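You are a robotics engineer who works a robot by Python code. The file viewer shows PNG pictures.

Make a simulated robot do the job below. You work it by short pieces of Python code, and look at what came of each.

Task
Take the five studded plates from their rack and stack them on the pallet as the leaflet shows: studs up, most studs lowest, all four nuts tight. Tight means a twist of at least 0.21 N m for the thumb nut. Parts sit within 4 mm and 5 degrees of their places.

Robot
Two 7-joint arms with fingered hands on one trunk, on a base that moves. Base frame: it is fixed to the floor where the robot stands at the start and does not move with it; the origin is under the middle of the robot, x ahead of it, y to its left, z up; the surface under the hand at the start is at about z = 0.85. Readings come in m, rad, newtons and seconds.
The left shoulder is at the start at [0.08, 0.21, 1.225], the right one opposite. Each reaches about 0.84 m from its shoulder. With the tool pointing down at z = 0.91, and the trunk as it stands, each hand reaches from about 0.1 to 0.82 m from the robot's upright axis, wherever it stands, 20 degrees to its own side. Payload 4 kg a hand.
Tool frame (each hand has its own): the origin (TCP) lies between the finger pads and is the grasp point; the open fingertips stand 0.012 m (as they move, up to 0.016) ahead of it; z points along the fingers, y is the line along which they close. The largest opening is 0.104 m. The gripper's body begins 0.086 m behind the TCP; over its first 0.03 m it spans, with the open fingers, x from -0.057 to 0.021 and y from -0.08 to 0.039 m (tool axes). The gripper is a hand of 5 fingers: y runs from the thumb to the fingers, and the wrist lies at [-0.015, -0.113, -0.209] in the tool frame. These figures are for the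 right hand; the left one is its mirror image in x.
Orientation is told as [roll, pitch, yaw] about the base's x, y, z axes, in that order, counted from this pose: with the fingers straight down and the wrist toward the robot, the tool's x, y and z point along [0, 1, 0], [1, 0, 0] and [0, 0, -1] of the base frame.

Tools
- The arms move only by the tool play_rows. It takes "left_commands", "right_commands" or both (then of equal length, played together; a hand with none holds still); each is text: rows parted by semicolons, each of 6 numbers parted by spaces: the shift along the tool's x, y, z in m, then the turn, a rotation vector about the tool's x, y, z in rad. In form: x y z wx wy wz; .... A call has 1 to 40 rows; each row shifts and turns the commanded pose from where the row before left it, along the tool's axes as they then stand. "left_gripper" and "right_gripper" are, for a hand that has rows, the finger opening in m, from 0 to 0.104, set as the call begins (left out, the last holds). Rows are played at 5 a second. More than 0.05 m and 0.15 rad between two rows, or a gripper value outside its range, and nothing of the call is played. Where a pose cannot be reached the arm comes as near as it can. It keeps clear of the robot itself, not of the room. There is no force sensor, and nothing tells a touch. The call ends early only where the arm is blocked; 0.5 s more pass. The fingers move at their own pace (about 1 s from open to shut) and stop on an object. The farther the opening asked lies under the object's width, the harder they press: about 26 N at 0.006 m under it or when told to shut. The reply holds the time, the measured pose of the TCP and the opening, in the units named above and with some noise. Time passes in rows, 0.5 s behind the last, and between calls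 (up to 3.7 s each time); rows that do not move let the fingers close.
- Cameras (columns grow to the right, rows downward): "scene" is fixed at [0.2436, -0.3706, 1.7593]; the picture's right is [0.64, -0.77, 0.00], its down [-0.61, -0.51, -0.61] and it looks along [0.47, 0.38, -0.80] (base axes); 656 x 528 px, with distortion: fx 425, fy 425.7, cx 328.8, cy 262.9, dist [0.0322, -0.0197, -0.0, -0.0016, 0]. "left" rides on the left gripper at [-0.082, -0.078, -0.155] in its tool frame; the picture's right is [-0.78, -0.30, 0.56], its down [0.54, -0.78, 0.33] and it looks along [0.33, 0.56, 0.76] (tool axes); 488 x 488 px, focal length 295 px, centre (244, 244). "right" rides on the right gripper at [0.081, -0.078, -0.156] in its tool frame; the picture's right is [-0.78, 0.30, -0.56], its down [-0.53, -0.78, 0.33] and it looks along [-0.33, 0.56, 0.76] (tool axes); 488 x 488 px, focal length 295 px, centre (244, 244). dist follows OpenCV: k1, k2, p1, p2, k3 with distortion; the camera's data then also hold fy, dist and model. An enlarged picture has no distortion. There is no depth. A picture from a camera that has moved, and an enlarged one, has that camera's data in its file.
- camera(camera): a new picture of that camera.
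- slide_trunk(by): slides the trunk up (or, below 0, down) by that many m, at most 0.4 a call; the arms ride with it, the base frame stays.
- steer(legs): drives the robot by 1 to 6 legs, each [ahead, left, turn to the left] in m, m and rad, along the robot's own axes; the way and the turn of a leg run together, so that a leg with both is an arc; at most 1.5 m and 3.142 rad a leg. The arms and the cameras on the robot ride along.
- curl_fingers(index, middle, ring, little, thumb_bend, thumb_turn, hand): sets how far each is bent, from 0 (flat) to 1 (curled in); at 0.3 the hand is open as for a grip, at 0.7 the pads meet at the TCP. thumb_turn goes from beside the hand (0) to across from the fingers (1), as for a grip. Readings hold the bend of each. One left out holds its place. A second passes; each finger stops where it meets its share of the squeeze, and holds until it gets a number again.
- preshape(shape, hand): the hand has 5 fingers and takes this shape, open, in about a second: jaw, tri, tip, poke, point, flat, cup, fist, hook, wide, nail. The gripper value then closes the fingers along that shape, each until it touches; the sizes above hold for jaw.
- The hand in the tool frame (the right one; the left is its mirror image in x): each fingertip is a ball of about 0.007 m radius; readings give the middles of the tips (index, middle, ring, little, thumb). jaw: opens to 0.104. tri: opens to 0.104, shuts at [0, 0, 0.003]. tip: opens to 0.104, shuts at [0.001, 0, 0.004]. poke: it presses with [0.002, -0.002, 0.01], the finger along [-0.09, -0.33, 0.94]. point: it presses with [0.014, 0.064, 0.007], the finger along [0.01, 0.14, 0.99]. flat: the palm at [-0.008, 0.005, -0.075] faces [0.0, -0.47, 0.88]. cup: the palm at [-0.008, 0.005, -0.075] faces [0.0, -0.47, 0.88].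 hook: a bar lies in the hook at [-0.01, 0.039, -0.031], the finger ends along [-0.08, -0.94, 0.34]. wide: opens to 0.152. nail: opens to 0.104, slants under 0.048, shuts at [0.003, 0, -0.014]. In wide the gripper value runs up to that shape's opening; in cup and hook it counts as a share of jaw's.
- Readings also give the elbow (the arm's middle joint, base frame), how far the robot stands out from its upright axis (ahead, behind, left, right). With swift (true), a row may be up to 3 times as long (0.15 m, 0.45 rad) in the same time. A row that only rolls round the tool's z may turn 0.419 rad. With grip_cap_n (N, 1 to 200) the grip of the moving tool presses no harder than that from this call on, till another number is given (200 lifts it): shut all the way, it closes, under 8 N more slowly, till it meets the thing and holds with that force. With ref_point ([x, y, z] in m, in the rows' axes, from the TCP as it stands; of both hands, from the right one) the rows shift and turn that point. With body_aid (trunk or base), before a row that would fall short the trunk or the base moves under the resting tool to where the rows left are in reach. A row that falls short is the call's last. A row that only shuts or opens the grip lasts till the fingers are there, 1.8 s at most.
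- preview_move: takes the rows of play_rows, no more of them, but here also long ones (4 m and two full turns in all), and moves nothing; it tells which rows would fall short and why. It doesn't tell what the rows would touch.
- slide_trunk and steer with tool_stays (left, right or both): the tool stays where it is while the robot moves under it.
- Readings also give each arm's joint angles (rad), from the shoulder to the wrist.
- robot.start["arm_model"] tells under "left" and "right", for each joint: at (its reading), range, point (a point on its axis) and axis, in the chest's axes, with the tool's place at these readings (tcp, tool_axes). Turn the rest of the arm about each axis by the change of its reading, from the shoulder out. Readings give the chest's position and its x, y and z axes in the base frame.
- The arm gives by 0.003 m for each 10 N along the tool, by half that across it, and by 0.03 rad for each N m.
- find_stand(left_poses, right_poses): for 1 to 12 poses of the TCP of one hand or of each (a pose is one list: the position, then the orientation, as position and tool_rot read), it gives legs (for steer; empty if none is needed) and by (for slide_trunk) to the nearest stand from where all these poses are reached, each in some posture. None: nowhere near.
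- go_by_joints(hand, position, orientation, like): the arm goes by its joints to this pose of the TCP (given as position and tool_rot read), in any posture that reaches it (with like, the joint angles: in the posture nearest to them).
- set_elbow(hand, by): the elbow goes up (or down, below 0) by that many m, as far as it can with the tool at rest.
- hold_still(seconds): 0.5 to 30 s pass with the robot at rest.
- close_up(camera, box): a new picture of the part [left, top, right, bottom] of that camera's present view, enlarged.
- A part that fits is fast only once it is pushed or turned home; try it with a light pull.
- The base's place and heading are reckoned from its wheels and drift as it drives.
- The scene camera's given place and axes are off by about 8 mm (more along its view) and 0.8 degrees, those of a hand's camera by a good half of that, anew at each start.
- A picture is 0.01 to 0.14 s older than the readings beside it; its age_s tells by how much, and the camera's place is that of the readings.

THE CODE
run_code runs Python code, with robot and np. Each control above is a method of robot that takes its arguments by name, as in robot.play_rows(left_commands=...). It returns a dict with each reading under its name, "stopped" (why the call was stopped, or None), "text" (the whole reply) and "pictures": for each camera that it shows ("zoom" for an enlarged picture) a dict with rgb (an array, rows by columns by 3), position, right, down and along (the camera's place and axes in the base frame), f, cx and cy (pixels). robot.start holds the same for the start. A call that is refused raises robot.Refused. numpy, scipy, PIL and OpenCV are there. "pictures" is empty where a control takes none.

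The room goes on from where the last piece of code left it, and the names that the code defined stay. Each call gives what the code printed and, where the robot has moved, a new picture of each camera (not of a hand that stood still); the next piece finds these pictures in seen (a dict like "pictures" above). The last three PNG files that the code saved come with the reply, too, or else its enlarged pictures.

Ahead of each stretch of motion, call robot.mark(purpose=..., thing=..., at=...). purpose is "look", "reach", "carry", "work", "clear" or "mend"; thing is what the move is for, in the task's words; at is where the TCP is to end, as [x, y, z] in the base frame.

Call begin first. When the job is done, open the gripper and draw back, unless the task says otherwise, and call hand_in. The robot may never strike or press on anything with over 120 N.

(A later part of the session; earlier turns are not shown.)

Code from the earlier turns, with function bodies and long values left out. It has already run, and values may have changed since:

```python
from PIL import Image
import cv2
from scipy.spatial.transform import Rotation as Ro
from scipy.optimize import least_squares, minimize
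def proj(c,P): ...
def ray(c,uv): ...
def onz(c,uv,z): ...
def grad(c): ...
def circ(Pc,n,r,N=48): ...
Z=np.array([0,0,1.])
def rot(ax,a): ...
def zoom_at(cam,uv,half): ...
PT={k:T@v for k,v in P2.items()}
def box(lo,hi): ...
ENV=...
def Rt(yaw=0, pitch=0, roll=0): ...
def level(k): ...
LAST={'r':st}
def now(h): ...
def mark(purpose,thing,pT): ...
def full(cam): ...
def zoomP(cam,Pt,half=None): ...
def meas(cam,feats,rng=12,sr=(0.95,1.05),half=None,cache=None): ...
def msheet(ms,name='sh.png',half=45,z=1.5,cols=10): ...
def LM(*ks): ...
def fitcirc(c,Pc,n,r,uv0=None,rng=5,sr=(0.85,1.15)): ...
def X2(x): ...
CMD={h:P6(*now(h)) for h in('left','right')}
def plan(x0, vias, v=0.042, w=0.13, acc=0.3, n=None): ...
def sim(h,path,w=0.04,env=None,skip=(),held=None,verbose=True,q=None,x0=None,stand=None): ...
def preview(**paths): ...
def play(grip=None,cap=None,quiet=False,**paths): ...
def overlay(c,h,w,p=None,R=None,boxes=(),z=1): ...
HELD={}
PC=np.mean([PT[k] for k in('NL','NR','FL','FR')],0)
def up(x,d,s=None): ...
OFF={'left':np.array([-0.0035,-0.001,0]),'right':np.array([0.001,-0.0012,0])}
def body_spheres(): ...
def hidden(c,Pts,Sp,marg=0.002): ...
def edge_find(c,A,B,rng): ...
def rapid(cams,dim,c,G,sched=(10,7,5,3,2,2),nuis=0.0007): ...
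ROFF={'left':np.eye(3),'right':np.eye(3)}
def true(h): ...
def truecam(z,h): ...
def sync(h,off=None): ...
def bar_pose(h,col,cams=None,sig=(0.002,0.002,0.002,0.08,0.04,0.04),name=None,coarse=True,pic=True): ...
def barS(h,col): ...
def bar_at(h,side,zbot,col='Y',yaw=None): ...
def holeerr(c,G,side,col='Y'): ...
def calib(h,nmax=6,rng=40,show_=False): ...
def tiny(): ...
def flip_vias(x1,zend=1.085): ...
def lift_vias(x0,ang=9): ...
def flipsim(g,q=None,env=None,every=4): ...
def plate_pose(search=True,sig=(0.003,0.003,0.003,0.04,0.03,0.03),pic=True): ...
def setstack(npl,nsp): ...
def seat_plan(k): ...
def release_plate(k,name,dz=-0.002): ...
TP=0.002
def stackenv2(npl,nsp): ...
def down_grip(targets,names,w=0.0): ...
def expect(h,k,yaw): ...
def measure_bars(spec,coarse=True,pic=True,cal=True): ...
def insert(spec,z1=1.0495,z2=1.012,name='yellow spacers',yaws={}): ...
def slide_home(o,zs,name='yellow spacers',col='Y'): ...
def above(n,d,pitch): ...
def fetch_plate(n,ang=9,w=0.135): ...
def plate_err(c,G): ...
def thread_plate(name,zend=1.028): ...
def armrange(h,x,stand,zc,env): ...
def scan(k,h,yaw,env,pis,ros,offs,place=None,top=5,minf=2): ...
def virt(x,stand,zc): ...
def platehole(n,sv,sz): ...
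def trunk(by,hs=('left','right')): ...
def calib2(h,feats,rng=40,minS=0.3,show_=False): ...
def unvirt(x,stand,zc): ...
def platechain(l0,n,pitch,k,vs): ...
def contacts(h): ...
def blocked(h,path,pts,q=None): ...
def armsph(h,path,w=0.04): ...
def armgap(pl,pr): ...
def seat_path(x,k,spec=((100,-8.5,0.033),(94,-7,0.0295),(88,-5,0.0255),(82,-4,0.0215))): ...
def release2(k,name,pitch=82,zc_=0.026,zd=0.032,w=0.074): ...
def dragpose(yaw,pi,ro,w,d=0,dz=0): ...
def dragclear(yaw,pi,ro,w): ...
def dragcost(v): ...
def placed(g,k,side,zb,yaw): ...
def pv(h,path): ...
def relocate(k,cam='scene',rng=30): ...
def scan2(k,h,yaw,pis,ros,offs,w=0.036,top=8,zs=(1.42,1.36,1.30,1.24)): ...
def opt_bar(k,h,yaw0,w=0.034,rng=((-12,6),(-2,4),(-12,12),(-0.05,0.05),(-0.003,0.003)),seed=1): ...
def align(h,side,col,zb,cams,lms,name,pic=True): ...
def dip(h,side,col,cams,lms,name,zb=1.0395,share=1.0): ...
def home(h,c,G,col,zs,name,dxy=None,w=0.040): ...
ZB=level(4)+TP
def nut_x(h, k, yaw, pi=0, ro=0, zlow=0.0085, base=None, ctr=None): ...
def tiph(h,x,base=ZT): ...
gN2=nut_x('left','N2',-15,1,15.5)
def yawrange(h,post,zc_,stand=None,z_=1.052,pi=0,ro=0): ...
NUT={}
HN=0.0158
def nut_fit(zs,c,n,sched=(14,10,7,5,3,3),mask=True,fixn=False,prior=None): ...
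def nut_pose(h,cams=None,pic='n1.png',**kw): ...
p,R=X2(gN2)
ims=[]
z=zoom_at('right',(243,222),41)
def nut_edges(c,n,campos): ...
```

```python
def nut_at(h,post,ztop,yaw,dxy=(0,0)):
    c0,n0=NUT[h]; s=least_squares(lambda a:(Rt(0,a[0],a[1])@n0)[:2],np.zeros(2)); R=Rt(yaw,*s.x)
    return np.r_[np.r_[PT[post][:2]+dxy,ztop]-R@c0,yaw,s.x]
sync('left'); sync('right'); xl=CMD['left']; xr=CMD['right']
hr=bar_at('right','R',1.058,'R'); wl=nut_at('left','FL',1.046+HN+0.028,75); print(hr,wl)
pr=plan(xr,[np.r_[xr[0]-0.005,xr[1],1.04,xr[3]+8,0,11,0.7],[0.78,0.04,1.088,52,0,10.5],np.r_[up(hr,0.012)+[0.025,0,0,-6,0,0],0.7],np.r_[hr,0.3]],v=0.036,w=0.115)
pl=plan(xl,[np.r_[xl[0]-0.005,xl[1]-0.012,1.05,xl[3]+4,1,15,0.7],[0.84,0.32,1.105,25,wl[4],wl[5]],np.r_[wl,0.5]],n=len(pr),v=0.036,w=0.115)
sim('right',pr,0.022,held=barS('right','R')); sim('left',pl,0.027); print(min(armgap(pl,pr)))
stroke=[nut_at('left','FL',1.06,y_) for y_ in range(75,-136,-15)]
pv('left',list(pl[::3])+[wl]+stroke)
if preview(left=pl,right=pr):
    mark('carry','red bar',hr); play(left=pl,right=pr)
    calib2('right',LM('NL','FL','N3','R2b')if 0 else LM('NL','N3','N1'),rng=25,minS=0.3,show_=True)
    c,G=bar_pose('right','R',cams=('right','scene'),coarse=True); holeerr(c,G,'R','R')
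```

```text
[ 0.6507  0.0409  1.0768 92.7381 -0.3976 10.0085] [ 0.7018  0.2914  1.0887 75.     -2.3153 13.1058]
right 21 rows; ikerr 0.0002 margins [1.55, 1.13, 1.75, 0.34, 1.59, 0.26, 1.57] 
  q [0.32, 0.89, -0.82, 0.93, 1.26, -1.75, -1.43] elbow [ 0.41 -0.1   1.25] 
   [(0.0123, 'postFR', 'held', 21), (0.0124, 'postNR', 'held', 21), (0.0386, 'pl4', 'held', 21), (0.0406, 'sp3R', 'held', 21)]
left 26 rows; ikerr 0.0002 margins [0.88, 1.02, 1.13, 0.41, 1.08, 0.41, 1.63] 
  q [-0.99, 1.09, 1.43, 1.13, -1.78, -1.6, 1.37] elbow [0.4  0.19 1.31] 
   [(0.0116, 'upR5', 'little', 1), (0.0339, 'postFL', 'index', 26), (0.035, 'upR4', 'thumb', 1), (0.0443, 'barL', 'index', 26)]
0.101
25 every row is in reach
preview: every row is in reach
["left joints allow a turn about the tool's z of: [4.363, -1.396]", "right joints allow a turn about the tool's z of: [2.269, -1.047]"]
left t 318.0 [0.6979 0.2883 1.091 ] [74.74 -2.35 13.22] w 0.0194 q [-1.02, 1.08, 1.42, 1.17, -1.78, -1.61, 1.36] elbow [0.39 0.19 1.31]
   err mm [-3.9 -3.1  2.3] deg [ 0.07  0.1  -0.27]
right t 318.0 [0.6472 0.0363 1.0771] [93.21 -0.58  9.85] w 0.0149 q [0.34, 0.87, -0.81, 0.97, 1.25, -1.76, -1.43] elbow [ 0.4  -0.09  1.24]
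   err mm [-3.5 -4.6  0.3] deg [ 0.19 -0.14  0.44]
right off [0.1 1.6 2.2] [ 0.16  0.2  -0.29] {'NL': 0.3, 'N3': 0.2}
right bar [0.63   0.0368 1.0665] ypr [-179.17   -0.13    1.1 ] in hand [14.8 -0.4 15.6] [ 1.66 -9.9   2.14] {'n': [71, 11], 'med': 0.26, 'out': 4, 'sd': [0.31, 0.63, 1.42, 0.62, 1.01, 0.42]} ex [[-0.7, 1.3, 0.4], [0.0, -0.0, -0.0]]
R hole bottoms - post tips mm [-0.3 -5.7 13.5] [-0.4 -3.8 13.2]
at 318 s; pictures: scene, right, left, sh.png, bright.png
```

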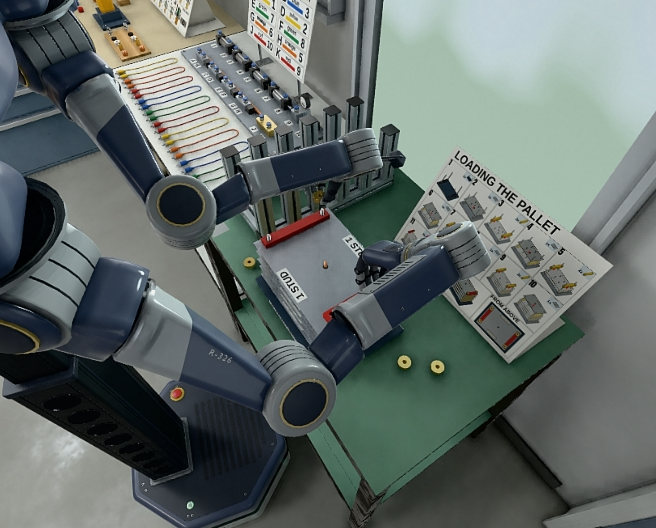

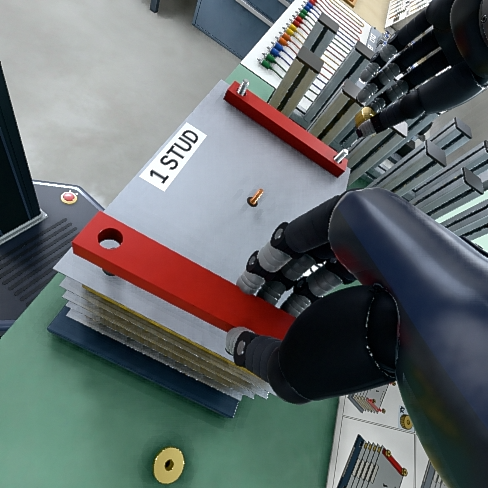

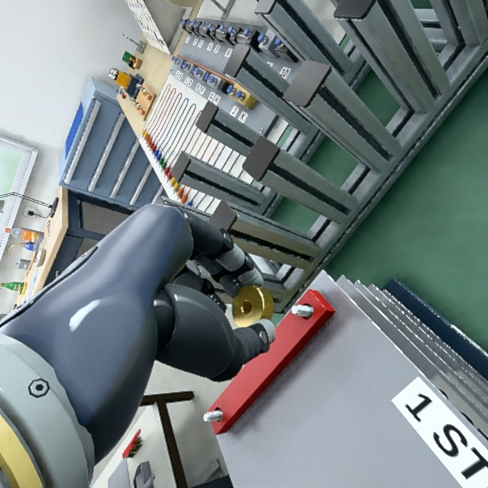

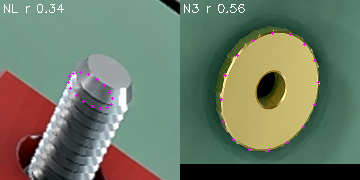

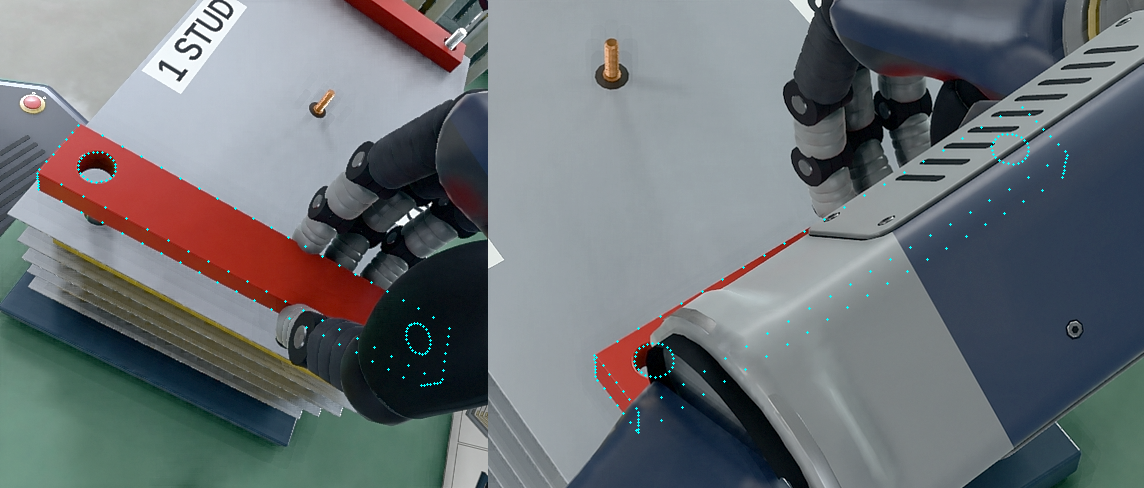

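```python
def tipfit(z,P_,rng=40):
    gx,gy=grad(z); gm=np.sqrt((gx**2+gy**2).sum(2)).astype(np.float32); uv0=proj(z,P_)
    e=proj(z,circ(P_,Z,0.0029))-uv0; tg=np.roll(e,-1,0)-np.roll(e,1,0); nn=np.stack([tg[:,1],-tg[:,0]],1); nn/=np.linalg.norm(nn,axis=1)[:,None]
    inn=np.vstack([e[::4]*0.6,e[::8]*0.3]); d=z['position']-P_; d[2]=0; d/=np.linalg.norm(d); s_=np.cross(Z,d)
    side=np.vstack([proj(z,np.array([P_+sg*s_*0.0039-[0,0,h_] for h_ in np.linspace(0.0012,0.004,6)]))-uv0 for sg in(1,-1)])
    def score(X):
        p=(uv0+X[:,None]+e[None]).astype(np.float32); g=cv2.remap(gx,p[...,0],p[...,1],cv2.INTER_LINEAR)*nn[None,:,0:1]+cv2.remap(gy,p[...,0],p[...,1],cv2.INTER_LINEAR)*nn[None,:,1:2]
        p2=(uv0+X[:,None]+inn[None]).astype(np.float32); p3=(uv0+X[:,None]+side[None]).astype(np.float32)
        return np.sqrt(np.linalg.norm(g,axis=2)+1e-5).mean(1)-1.0*np.sqrt(cv2.remap(gm,p2[...,0],p2[...,1],cv2.INTER_LINEAR)+1e-5).mean(1)+0.5*np.sqrt(cv2.remap(gm,p3[...,0],p3[...,1],cv2.INTER_LINEAR)+1e-5).mean(1)
    a=np.arange(-rng,rng+.1,1.0); G_=np.stack(np.meshgrid(a,a),-1).reshape(-1,2); x=G_[np.argmax(score(G_))]
    a=np.arange(-1,1.01,0.2); G_=x+np.stack(np.meshgrid(a,a),-1).reshape(-1,2); sc=score(G_); x=G_[np.argmax(sc)]
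    return uv0+x,uv0+x+e,sc.max()
def meas2(cam,ks,rng=40):
    out={}; c=full(cam); Sp=body_spheres()
    for k in ks:
        if k in('NL','FL','NR','FR'):
            if hidden(c,PT[k][None],Sp,0.001)[0]: continue
            z=zoomP(cam,PT[k])
            if z is None: continue
            uv,pts,s=tipfit(z,PT[k],rng); out[k]=dict(c=z,uv=uv,pts=pts,s=s+0.15,P=PT[k],cam=cam)
        else: out.update(meas(cam,LM(k),rng=rng))
    return out
def calib3(h,ks,rng=40,minS=0.35,show_=True,zsig=0.0012,name='sh.png'):
    p,R=now(h); m=meas2(h,ks,rng); m0=m; m={k:o for k,o in m.items() if o['s']>minS}
    if show_ and m0: msheet([m0],name=name,half=55)
    if not m: print(h,'no good landmarks',{k:round(float(o['s']),2) for k,o in m0.items()}); return False
    def res(x):
        Rr=Ro.from_rotvec(x[3:]).as_matrix()
        return np.r_[np.concatenate([(proj(o['c'],Rr.T@(o['P']-p-x[:3])+p)-o['uv'])/0.8 for k,o in m.items()]),x[:3]/[0.003,0.003,zsig],x[3:]/0.003]
    s=least_squares(res,np.zeros(6),x_scale=0.001); e=np.abs(res(s.x)[:-6]).reshape(-1,2).max(1)
    OFF[h]=s.x[:3]; ROFF[h]=Ro.from_rotvec(s.x[3:]).as_matrix()
    print(h,'off',(s.x[:3]*1000).round(1),np.degrees(s.x[3:]).round(2),dict(zip(m,e.round(1).tolist()))); return True
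calib3('right',('NL','FL','N3'))
calib3('left',('NL','FL'),rng=50,name='sh2.png')
c,G=bar_pose('right','R',cams=('right','scene'),coarse=False); holeerr(c,G,'R','R')
```

```text
right off [-0.   1.9 -0.3] [ 0.01  0.09 -0.09] {'NL': 0.1, 'FL': 0.1, 'N3': 0.0}
left off [-0.2  2.   0.6] [ 0.01  0.06 -0.04] {'NL': 0.1, 'FL': 0.1}
right bar [0.6303 0.0372 1.066 ] ypr [-179.16    0.37    0.98] in hand [14.8 -0.1 13.5] [  1.38 -10.31   2.32] {'n': [72, 16], 'med': 0.3, 'out': 8, 'sd': [0.3, 0.63, 1.36, 0.6, 0.89, 0.4]} ex [[-0.7, 0.4, 0.0], [0.0, -0.0, -0.0]]
R hole bottoms - post tips mm [ 0.  -5.3 12.4] [-0.1 -3.3 13.3]
at 318 s; pictures: sh.png, sh2.png, bright.png
```

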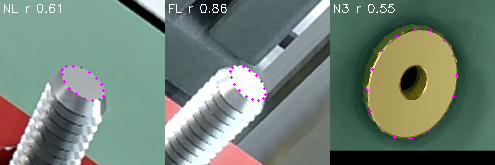

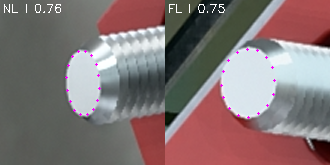

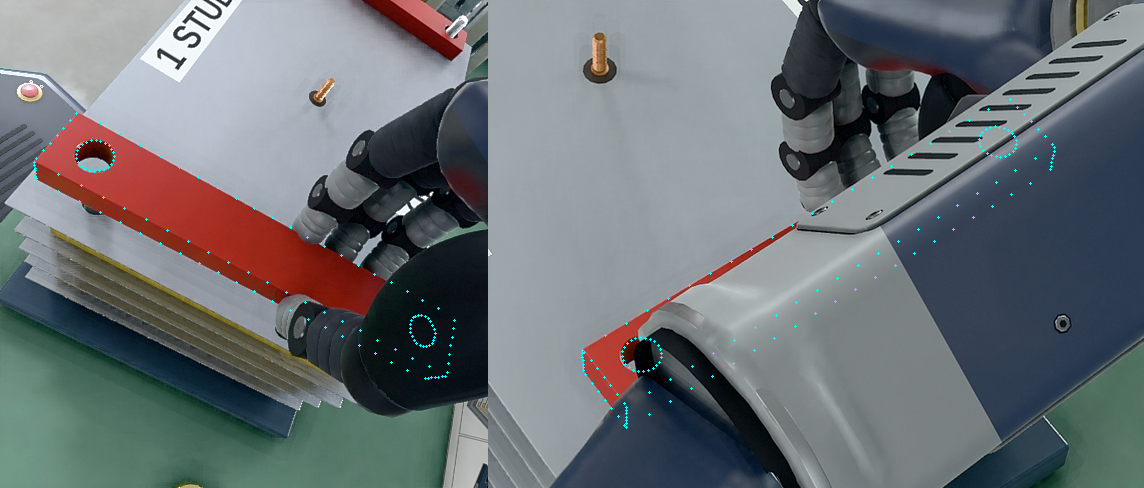

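```python
sync('right'); x=bar_at('right','R',1.052,'R'); mark('carry','red bar',x); play(right=plan(CMD['right'],[np.r_[x,0.2]]))
calib3('right',('NL','FL','N3'),show_=False)
c,G=bar_pose('right','R',cams=('right','scene'),coarse=True); holeerr(c,G,'R','R')
z=truecam(zoomP('right',PT['NR']+[0,0,0.008]),'right'); im=overlay(z,None,0,z=1.5)
cv2.polylines(im,[((proj(z,circ(PT['NR'],Z,0.003))+.5)*1.5).astype(np.int32)],True,(0,255,255),1); Image.fromarray(im).save('c1.png')
```

```text
["right joints allow a turn about the tool's z of: [2.269, -1.047]"]
right t 318.9 [0.6484 0.0398 1.0689] [92.56 -1.75 10.37] w 0.0149 q [0.33, 0.86, -0.8, 0.94, 1.26, -1.75, -1.44] elbow [ 0.4  -0.1   1.24]
   err mm [ 1.  -2.2 -0.7] deg [0.13 0.1  0.07]
right off [-6.7 -4.4 -9. ] [ 1.51 -3.18 -0.96] {'NL': 8.0, 'FL': 10.9, 'N3': 2.2}
right bar [0.6232 0.039  1.0473] ypr [179.4    2.33  -1.49] in hand [16.6  3.4 15. ] [ 1.56 -9.55  2.03] {'n': [71, 8], 'med': 0.23, 'out': 7, 'sd': [0.31, 0.71, 1.45, 0.6, 1.0, 0.42]} ex [[-0.0, -0.6, -0.3], [0.0, 0.0, 0.0]]
R hole bottoms - post tips mm [-6.7 -1.5 -8.7] [-6.9 -3.  -3.1]
at 319 s; pictures: scene, right, bright.png, c1.png
```

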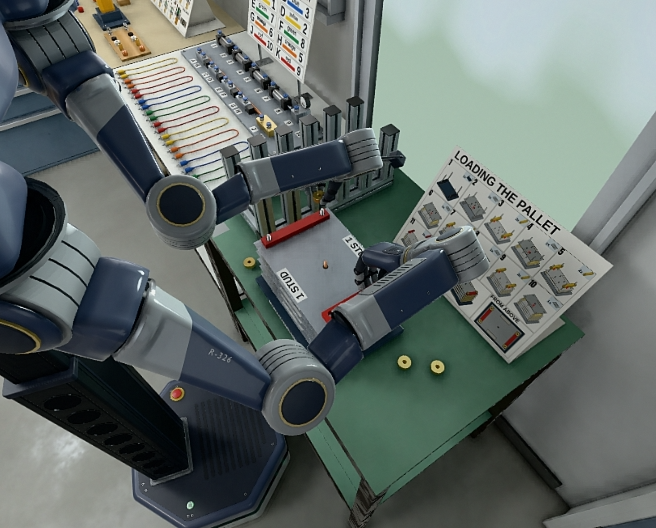

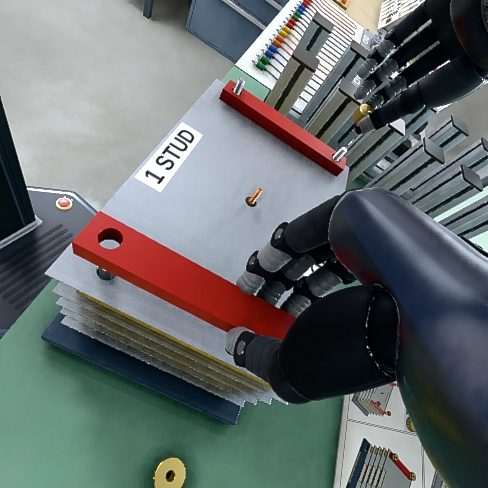

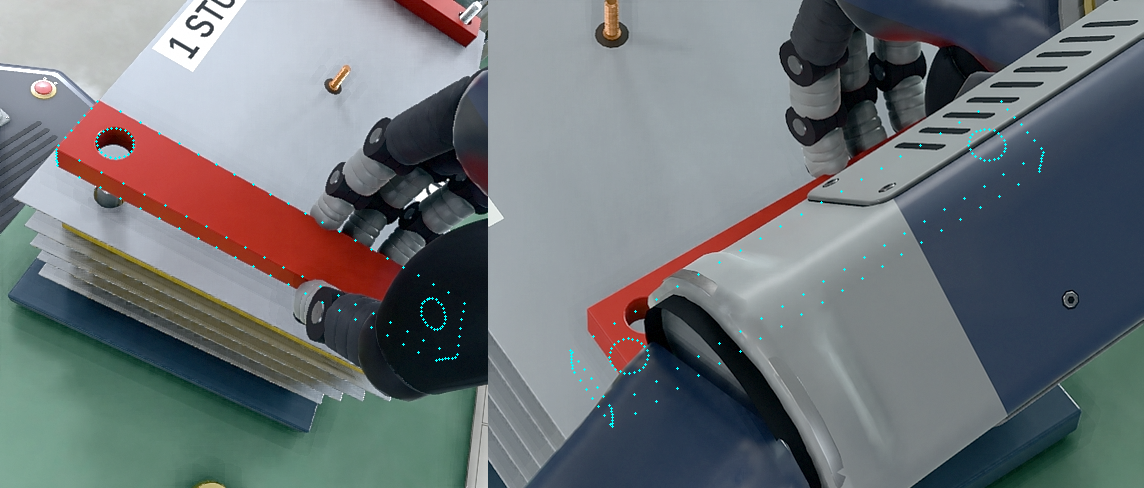

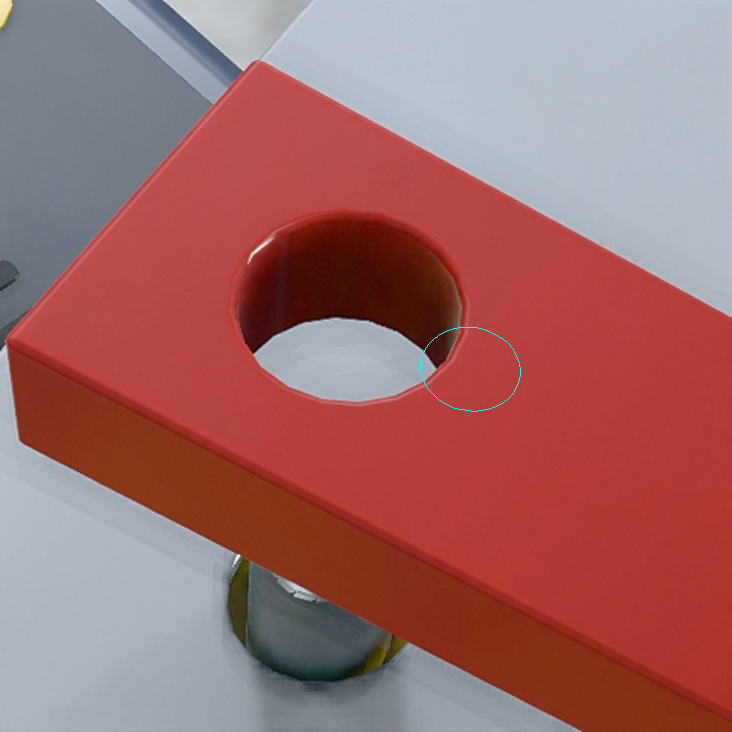

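```python
HELD['right']=(np.array([14.8,-0.1,13.5])/1000,Ro.from_rotvec(np.radians([1.2,-10.2,2.4])).as_matrix()@np.diag([1,-1,-1]))
m=meas2('right',('NL','FL','N3'),rng=30); msheet([m],half=55)
for k,o in m.items(): print(k,(o['uv']-proj(o['c'],o['P'])).round(1),round(o['s'],2))
```

```text
NL [-6.  -2.4] 0.6
FL [-3.  -2.4] 0.83
N3 [-0.3  4.9] 0.4
at 319 s; pictures: sh.png
```

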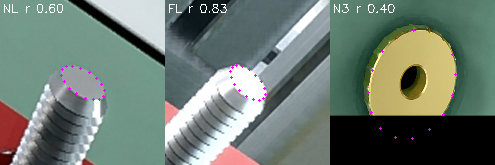

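```python
calib3('right',('NL','FL','N3'),rng=15,show_=False)
c,G=bar_pose('right','R',cams=('right','scene'),coarse=True,sig=(0.002,0.002,0.002,0.01,0.01,0.01)); holeerr(c,G,'R','R')
def postlines(h,k,cam=None,name='c1.png',dz=0.004):
    z=truecam(zoomP(h,PT[k]+[0,0,dz]),h); im=overlay(z,None,0,z=1.5)
    for zz,r_ in((1.046,0.003),(1.028,0.004),(1.019,0.005)): cv2.polylines(im,[((proj(z,circ(np.r_[PT[k][:2],zz],Z,r_))+.5)*1.5).astype(np.int32)],True,(0,255,255),1)
    Image.fromarray(im).save(name)
postlines('right','NR')
```

```text
right off [ 0.3  0.8 -0.3] [-0.01  0.06 -0.16] {'NL': 0.2, 'FL': 0.1, 'N3': 0.1}
right bar [0.6308 0.0413 1.06  ] ypr [179.71   0.51   0.28] in hand [16.   1.2 11.7] [  1.78 -10.97   2.55] {'n': [70, 30], 'med': 0.24, 'out': 14, 'sd': [0.28, 0.61, 1.31, 0.61, 0.74, 0.34]} ex [[-0.6, 0.3, 0.0], [0.0, -0.0, -0.0]]
R hole bottoms - post tips mm [0.5 0.2 6.2] [ 0.4 -0.6  7.4]
at 319 s; pictures: bright.png, c1.png
```

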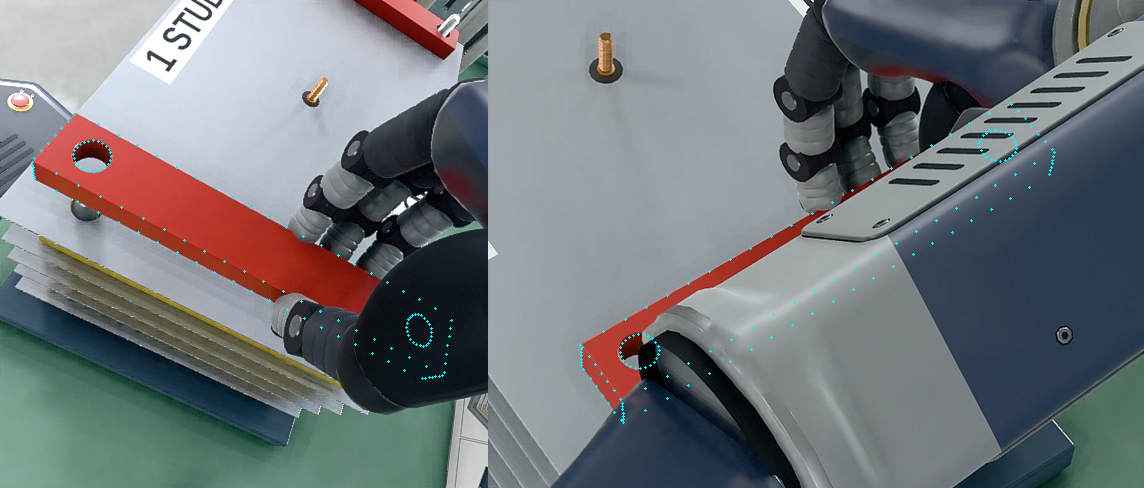

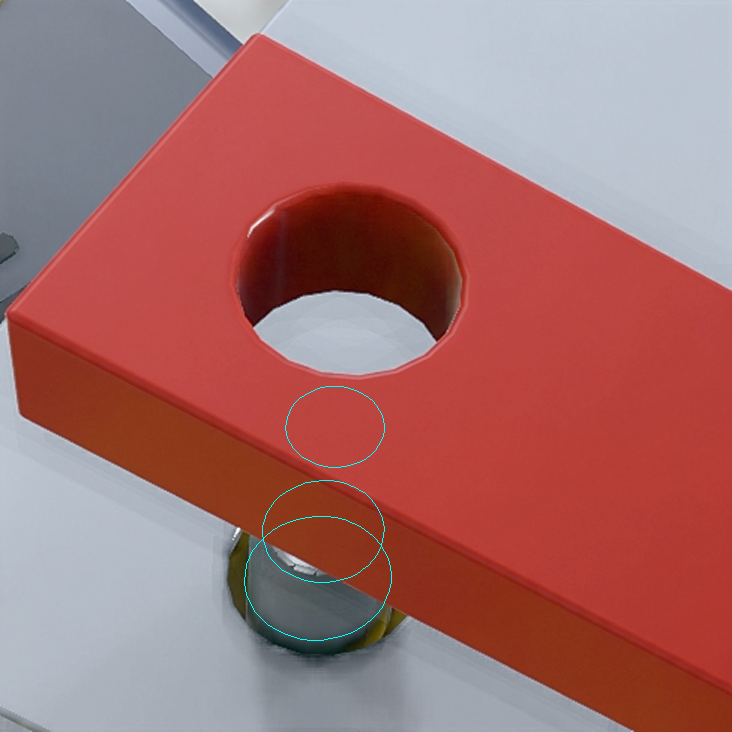

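```python
sync('right'); x=CMD['right'].copy(); xe=x+[-0.0004,0.0002,-0.0125,0.15,0,0]
mark('carry','red bar',xe); play(right=plan(x,[np.r_[xe,0.11]]))
calib3('right',('NL','FL'),rng=20,show_=False)
c,G=bar_pose('right','R',cams=('right','scene'),coarse=True,sig=(0.002,0.002,0.002,0.02,0.02,0.02)); holeerr(c,G,'R','R'); postlines('right','NR')
```

```text
["right joints allow a turn about the tool's z of: [2.269, -1.047]"]
right t 320.0 [0.6459 0.0404 1.0563] [92.56 -1.69 10.48] w 0.0149 q [0.32, 0.85, -0.8, 0.92, 1.25, -1.73, -1.46] elbow [ 0.4  -0.09  1.24]
   err mm [-2.4 -0.3  0.2] deg [-0.05  0.05  0.01]
right off [ 1.6  1.5 -0.4] [-0.04 -0.   -0.02] {'NL': 0.1, 'FL': 0.1}
right bar [0.6298 0.043  1.0454] ypr [179.95  -0.58   0.11] in hand [15.4  1.5 13.6] [ 1.51 -9.93  2.43] {'n': [71, 21], 'med': 0.24, 'out': 7, 'sd': [0.29, 0.62, 1.36, 0.6, 0.92, 0.39]} ex [[-0.5, -0.1, -0.2], [0.0, 0.0, 0.0]]
R hole bottoms - post tips mm [-0.6  1.6 -7.1] [-0.7  1.4 -8.5]
at 320 s; pictures: scene, right, bright.png, c1.png
```

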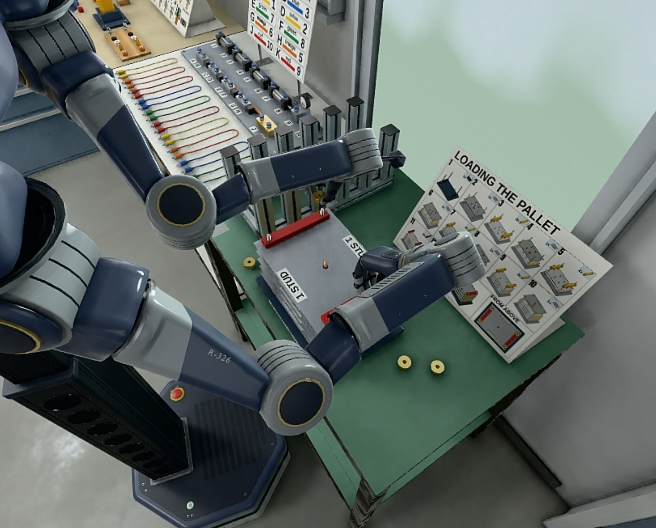

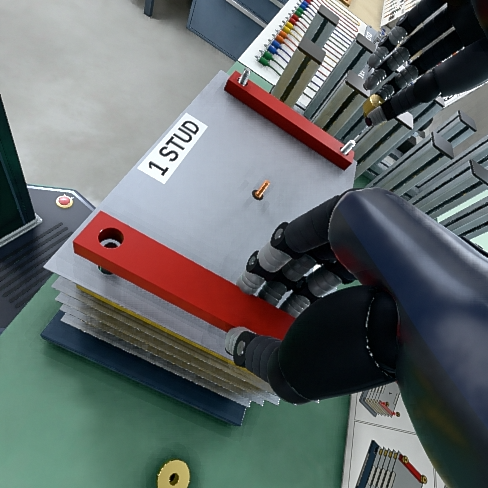

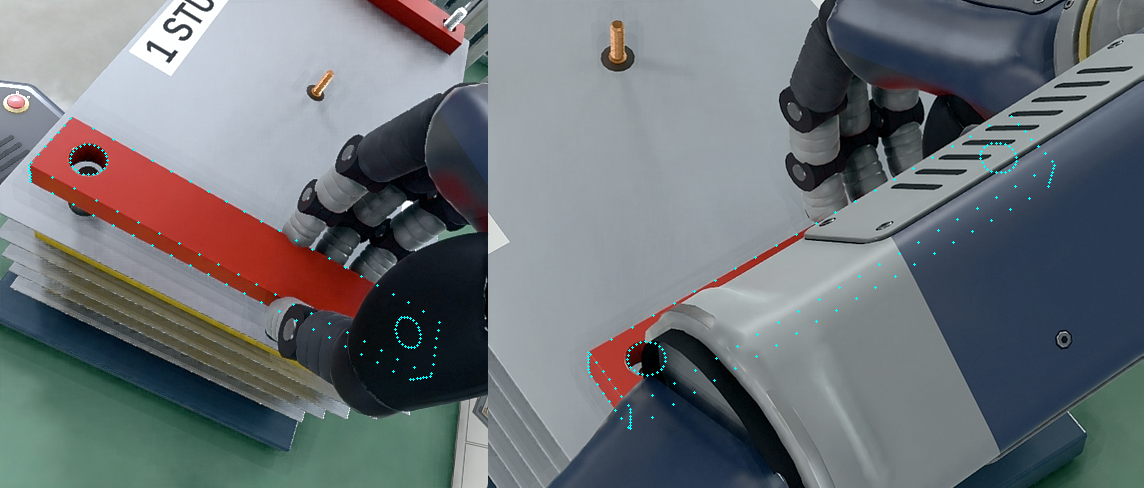

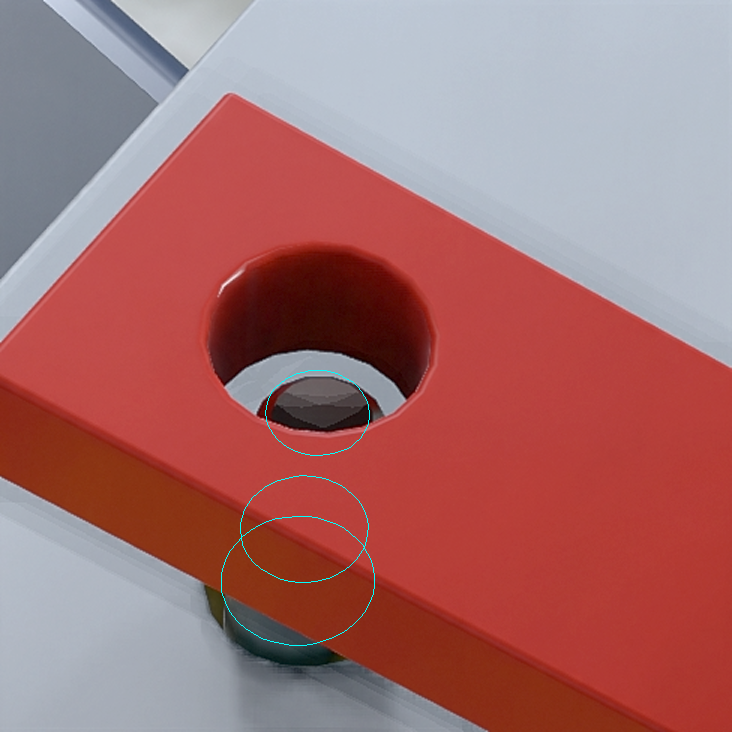

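```python
ok=home('right',c,G,'R',level(4)+TP+0.0005,'red bar',w=0.046)
HOLD={}; ENV['barR']=box((PC[0]-.084,0.0415-.012,ZB),(PC[0]+.084,0.0415+.012,ZB+0.014))
calib3('right',('NL','FL','NR'),rng=20,show_=False)
c,G=bar_pose('right','R',cams=('right','scene'),coarse=True,sig=(0.002,0.002,0.002,0.02,0.02,0.02)); print('bottom - seat',(c[2]-0.007-level(4)-TP)*1000)
calib3('left',('NL','FL'),rng=30,show_=False)
c,n=nut_pose('left',cams=('left','right','scene'))
```

```text
[(0.0054, 'pl4', 'middle'), (0.0081, 'sp3R', 'middle'), (0.0089, 'postFR', 'little')]
["right joints allow a turn about the tool's z of: [2.443, -0.873]"]
right t 321.3 [0.6479 0.0407 1.0382] [92.67 -1.75 10.19] w 0.0149 q [0.31, 0.84, -0.8, 0.86, 1.24, -1.7, -1.51] elbow [ 0.4  -0.09  1.24]
   err mm [-0.9  1.2  0.6] deg [ 0.02 -0.24  0.12]
right t 322.6 [0.648  0.0406 1.0387] [92.52 -1.51 10.31] w 0.0438 q [0.31, 0.84, -0.8, 0.87, 1.24, -1.7, -1.51] elbow [ 0.4  -0.09  1.23]
   tips [[0.0059, 0.0299, 0.0042], [-0.0107, 0.0299, 0.0043], [-0.0277, 0.0295, 0.0], [-0.043, 0.0336, -0.0116], [0.0004, -0.0315, 0.0032]]
right off [-0.1  1.2 -0.7] [-0.18 -0.05 -0.16] {'NL': 0.2, 'FL': 0.2, 'NR': 0.1}
right bar [0.6292 0.0422 1.0201] ypr [-179.76   -0.13    0.63] in hand [15.2  0.7 20.9] [  1.77 -10.15   2.01] {'n': [68, 0], 'med': 0.15, 'out': 1, 'sd': [0.76, 0.8, 1.15, 0.55, 0.87, 0.37]} ex [[-0.0, -0.0, 0.0], [0.0, 0.0, 0.0]]
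bottom - seat -6.329970289918217
left off [-0.1  2.   0.6] [ 0.01  0.06 -0.04] {'NL': 0.1, 'FL': 0.1}
left nut top [0.6951 0.2921 1.0933] tilt [ 2.2 -1.5] in hand [ 3.3  1.  -1. ] [10.7  1.4] [79, 40, 48]
at 323 s; pictures: scene, right, bright.png, n1.png
```

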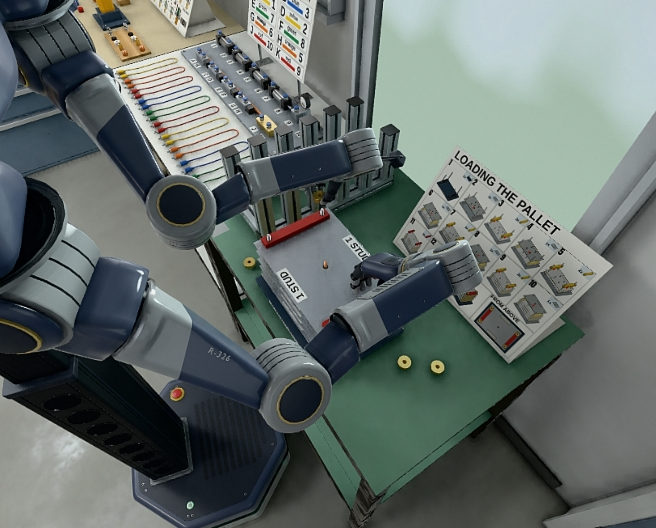

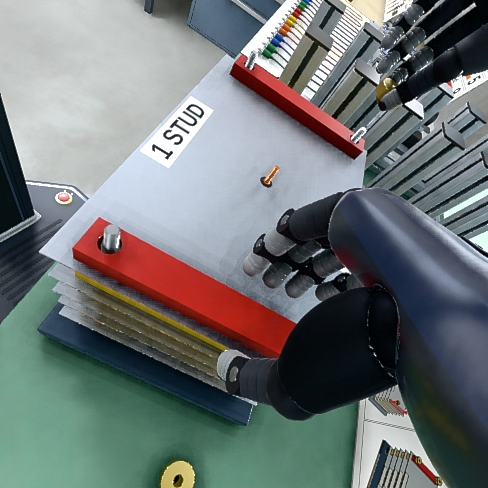

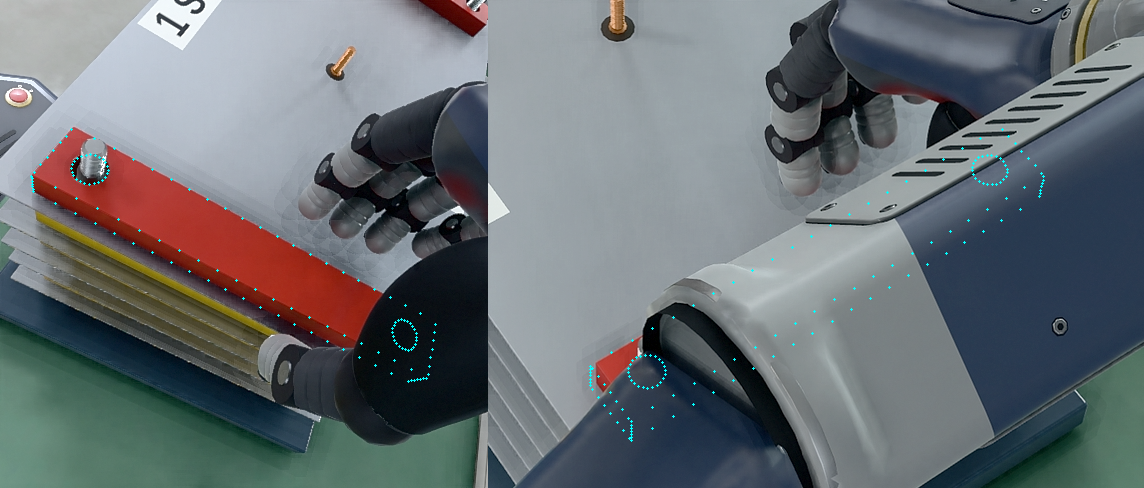

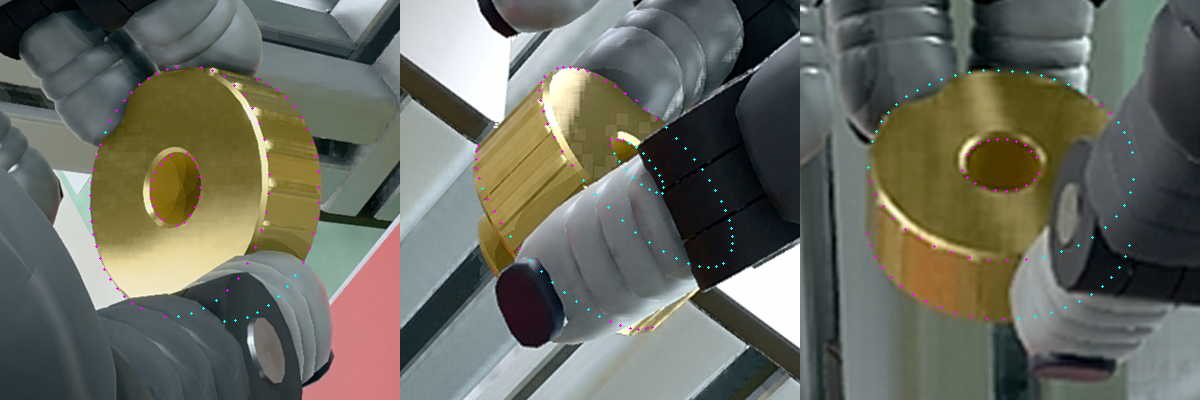

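```python
sync('left'); x=nut_at('left','FL',1.046+HN+0.004,75); print(x)
mark('carry','thumb nut',x); play(left=plan(CMD['left'],[np.r_[up(x,0.012),0.3],np.r_[x,0.2]]))
calib3('left',('NL',),rng=30,show_=False); calib3('right',('NL','NR'),rng=20,show_=False)
c,n=nut_pose('left',cams=('left','right','scene')); print('hole bottom - tip',((c-n*HN-PT['FL'])*1000).round(1))
```

```text
[ 0.7031  0.29    1.0642 75.     -1.4662 10.7445]
["left joints allow a turn about the tool's z of: [4.363, -1.396]"]
left t 323.8 [0.7025 0.2884 1.0618] [75.05 -1.52 10.6 ] w 0.0191 q [-1.02, 1.05, 1.46, 1.15, -1.74, -1.53, 1.43] elbow [0.39 0.19 1.3 ]
   err mm [-0.7 -1.6 -2.4] deg [ 0.01 -0.16  0.04]
left off [-1.2  2.8  0.6] [ 0.    0.03 -0.02] {'NL': 0.1}
right off [-0.1  1.3 -0.9] [-0.16 -0.03 -0.16] {'NL': 0.2, 'NR': 0.1}
left nut top [0.698  0.2873 1.0702] tilt [-2.   2.7] in hand [ 3.5 -4.4 -7.4] [13.1  3.6] [66, 37, 50]
hole bottom - tip [-1.8 -5.1  8.3]
at 324 s; pictures: scene, left, n1.png
```

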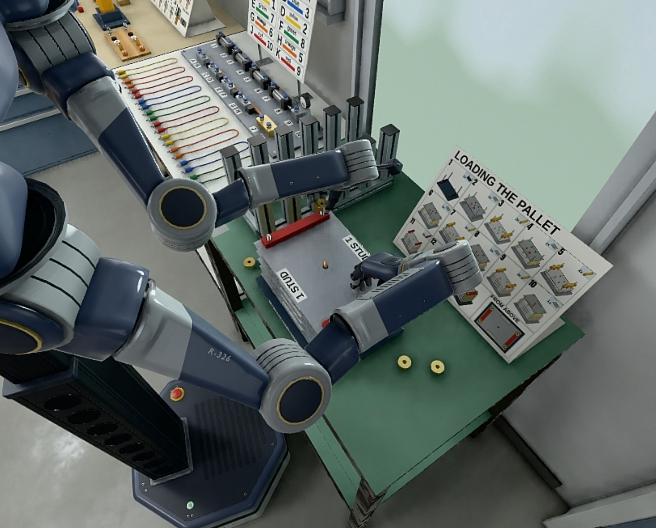

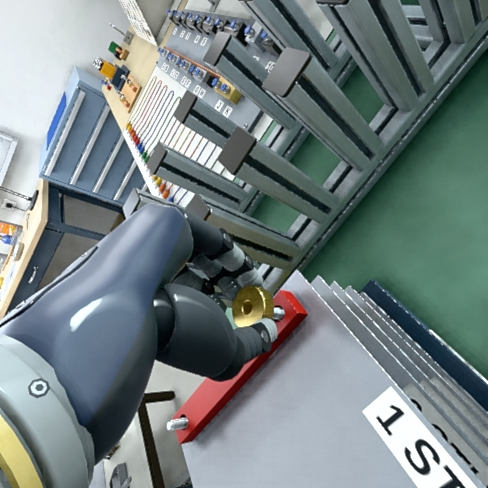

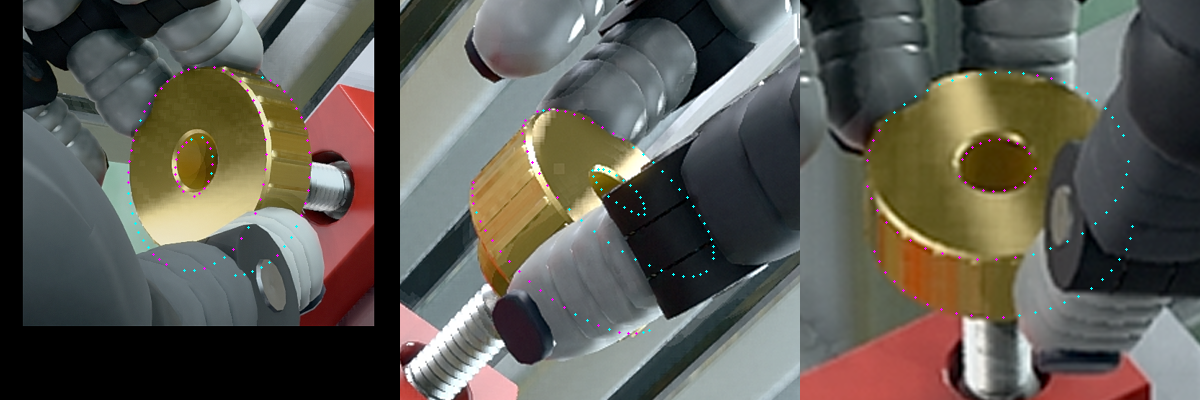

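```python
def nut_coarse(z,c,n,rng=0.005,Sp=None):
    gx,gy=grad(z); A,B,K=nut_edges(c,n,z['position']); v=z['position']-A; v/=np.linalg.norm(v,axis=1)[:,None]
    ok=~hidden(z,A+v*0.008,body_spheres() if Sp is None else Sp,-0.0005)
    if ok.sum()<20: return None
    a=proj(z,A[ok]); t=proj(z,B[ok])-a; t/=np.linalg.norm(t,axis=1,keepdims=True); nn=np.stack([t[:,1],-t[:,0]],1); ppm=z['f']/np.linalg.norm(c-z['position'])
    def score(X):
        p=(a[None]+X[:,None]).astype(np.float32); g=cv2.remap(gx,p[...,0],p[...,1],cv2.INTER_LINEAR)*nn[None,:,0:1]+cv2.remap(gy,p[...,0],p[...,1],cv2.INTER_LINEAR)*nn[None,:,1:2]
        return np.sqrt(np.linalg.norm(g,axis=2)+1e-5).mean(1)
    s=np.arange(-rng*ppm,rng*ppm+.1,1.0); G_=np.stack(np.meshgrid(s,s),-1).reshape(-1,2); sc=score(G_); i=sc.argmax()
    return proj(z,c)+G_[i],float(sc[i])
def nut_pose(h,cams=None,pic='n1.png',hsig=0.001,post=None):
    p,R=true(h); c0,n0=NUT[h]; c,n=p+R@c0,R@n0; zs=[]
    for cam in cams or (h,):
        z=zoomP(cam,c-n*0.006,half=41 if cam!='scene' else 44)
        if z is not None: zs.append(z if cam=='scene' else truecam(z,cam))
    zh=[z for z in zs if z['cam']==h][0]; r_=nut_coarse(zh,c,n,0.003)
    d=ray(zh,r_[0]); d=np.ravel(d)/np.linalg.norm(d); c=zh['position']+d*np.linalg.norm(c-zh['position'])
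    c,n,im,cnt=nut_fit([zh],c,n,sched=(9,6,4,3,3),prior=(c.copy(),0.001)); ch=c.copy()
    obs=[(zh,proj(zh,c),hsig)]
    for z in zs:
        if z is zh: continue
        r_=nut_coarse(z,c,n)
        if r_ is not None and r_[1]>0.22: obs.append((z,r_[0],0.0005))
        print('  ',z['cam'],None if r_ is None else (np.round(r_[0]-proj(z,c),1),round(r_[1],2)))
    if len(obs)>1:
        s=least_squares(lambda x:np.r_[np.concatenate([(proj(z,x)-uv)*np.linalg.norm(x-z['position'])/z['f']/sg for z,uv,sg in obs]),(x-ch)/0.002],c,x_scale=0.001); c=s.x
        ims=[im]
        for z,uv,sg in obs[1:]:
            A,B,K=nut_edges(c,n,z['position']); q=proj(z,A); ctr=proj(z,c-n*0.006); zz=200/(np.abs(q-ctr).max()*1.5); M=np.array([[zz,0,200-zz*ctr[0]],[0,zz,200-zz*ctr[1]]])
            i2=cv2.warpAffine((255*(z['rgb']/255.)**0.8).astype(np.uint8),M,(400,400),flags=cv2.INTER_CUBIC)
            for p_ in q@M[:,:2].T+M[:,2]: cv2.circle(i2,(int(round(p_[0])),int(round(p_[1]))),1,(255,0,255),-1)
            ims.append(i2)
        im=np.hstack(ims)
    NUT[h]=(R.T@(c-p),R.T@n)
    if pic: Image.fromarray(im).save(pic)
    print(h,'nut top',c.round(4),'(hand cam',((ch-c)*1000).round(1),') tilt',np.degrees(n[:2]).round(1),'in hand',(NUT[h][0]*1000).round(1),np.degrees(NUT[h][1][:2]).round(1))
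    if post: print('   hole bottom - tip',((c-n*HN-PT[post])*1000).round(1))
    return c,n
n0=np.array([np.radians(11.5),np.radians(2),0]); n0[2]=-np.sqrt(1-n0@n0); NUT['left']=(np.array([0.002,0,-0.001]),n0)
c,n=nut_pose('left',cams=('left','right','scene'),post='FL')
```

```text
right (array([-4.2,  0.8]), 0.34)
   scene (array([-0.1,  0.9]), 0.57)
left nut top [0.701  0.2925 1.0639] (hand cam [ 0.2 -0.1  0.5] ) tilt [ 0.3 -1. ] in hand [ 0.8  1.2 -1.3] [10.1  0.6]
   hole bottom - tip [0.5 1.1 1.9]
at 324 s; pictures: n1.png
```

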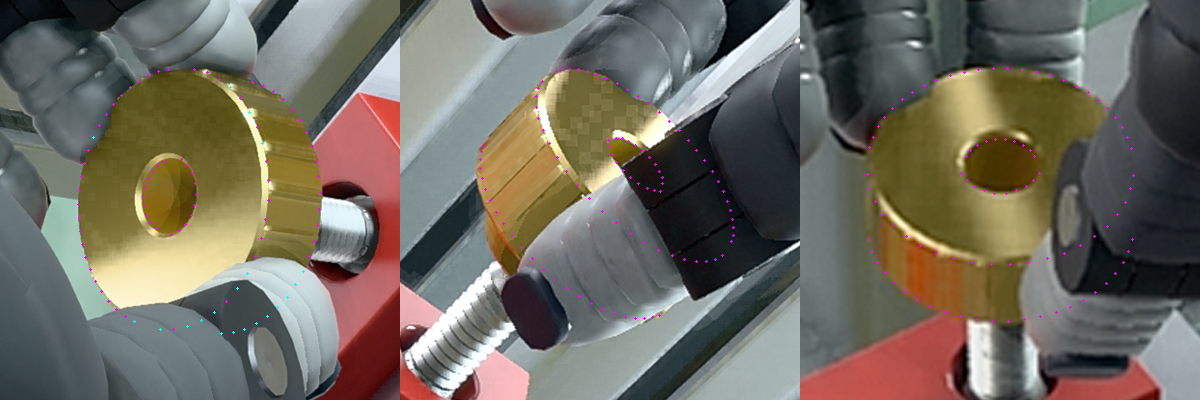

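```python
sync('left'); xa=nut_at('left','FL',1.046+HN+0.001,75); xb=nut_at('left','FL',1.046+HN-0.004,75)
mark('carry','thumb nut',xb); play(left=plan(CMD['left'],[np.r_[xa,0.06],np.r_[xb,0.08]]))
calib3('left',('NL',),rng=30,show_=False); calib3('right',('NL','NR'),rng=20,show_=False)
c,n=nut_pose('left',cams=('left','right','scene'),post='FL'); print(LAST['r']['left_fingertips'])
```

```text
["left joints allow a turn about the tool's z of: [4.363, -1.396]"]
left t 325.3 [0.7027 0.2887 1.0577] [75.36 -0.41 10.03] w 0.0191 q [-1.02, 1.04, 1.47, 1.15, -1.72, -1.52, 1.43] elbow [0.39 0.19 1.29]
   err mm [ 2.1 -1.7  1.4] deg [-0.17 -0.04  0.39]
left off [-0.2  2.3  0.3] [ 0.    0.01 -0.02] {'NL': 0.0}
right off [-0.1  1.3 -0.9] [-0.15 -0.03 -0.16] {'NL': 0.2, 'NR': 0.1}
   right (array([-5.2,  1.8]), 0.37)
   scene (array([-2.1,  0.9]), 0.56)
left nut top [0.6996 0.2914 1.0587] (hand cam [ 0.4 -0.6  0.9] ) tilt [-1.   0.7] in hand [ 3.  -0.3 -0.2] [11.1  0.8]
   hole bottom - tip [-0.5 -0.5 -3.3]
[[-0.0047, 0.0182, 0.0034], [0.0124, 0.0192, 0.0033], [0.0271, 0.0126, -0.0001], [0.0419, 0.0148, -0.0118], [0.0001, -0.0183, 0.0028]]
at 325 s; pictures: scene, left, n1.png
```

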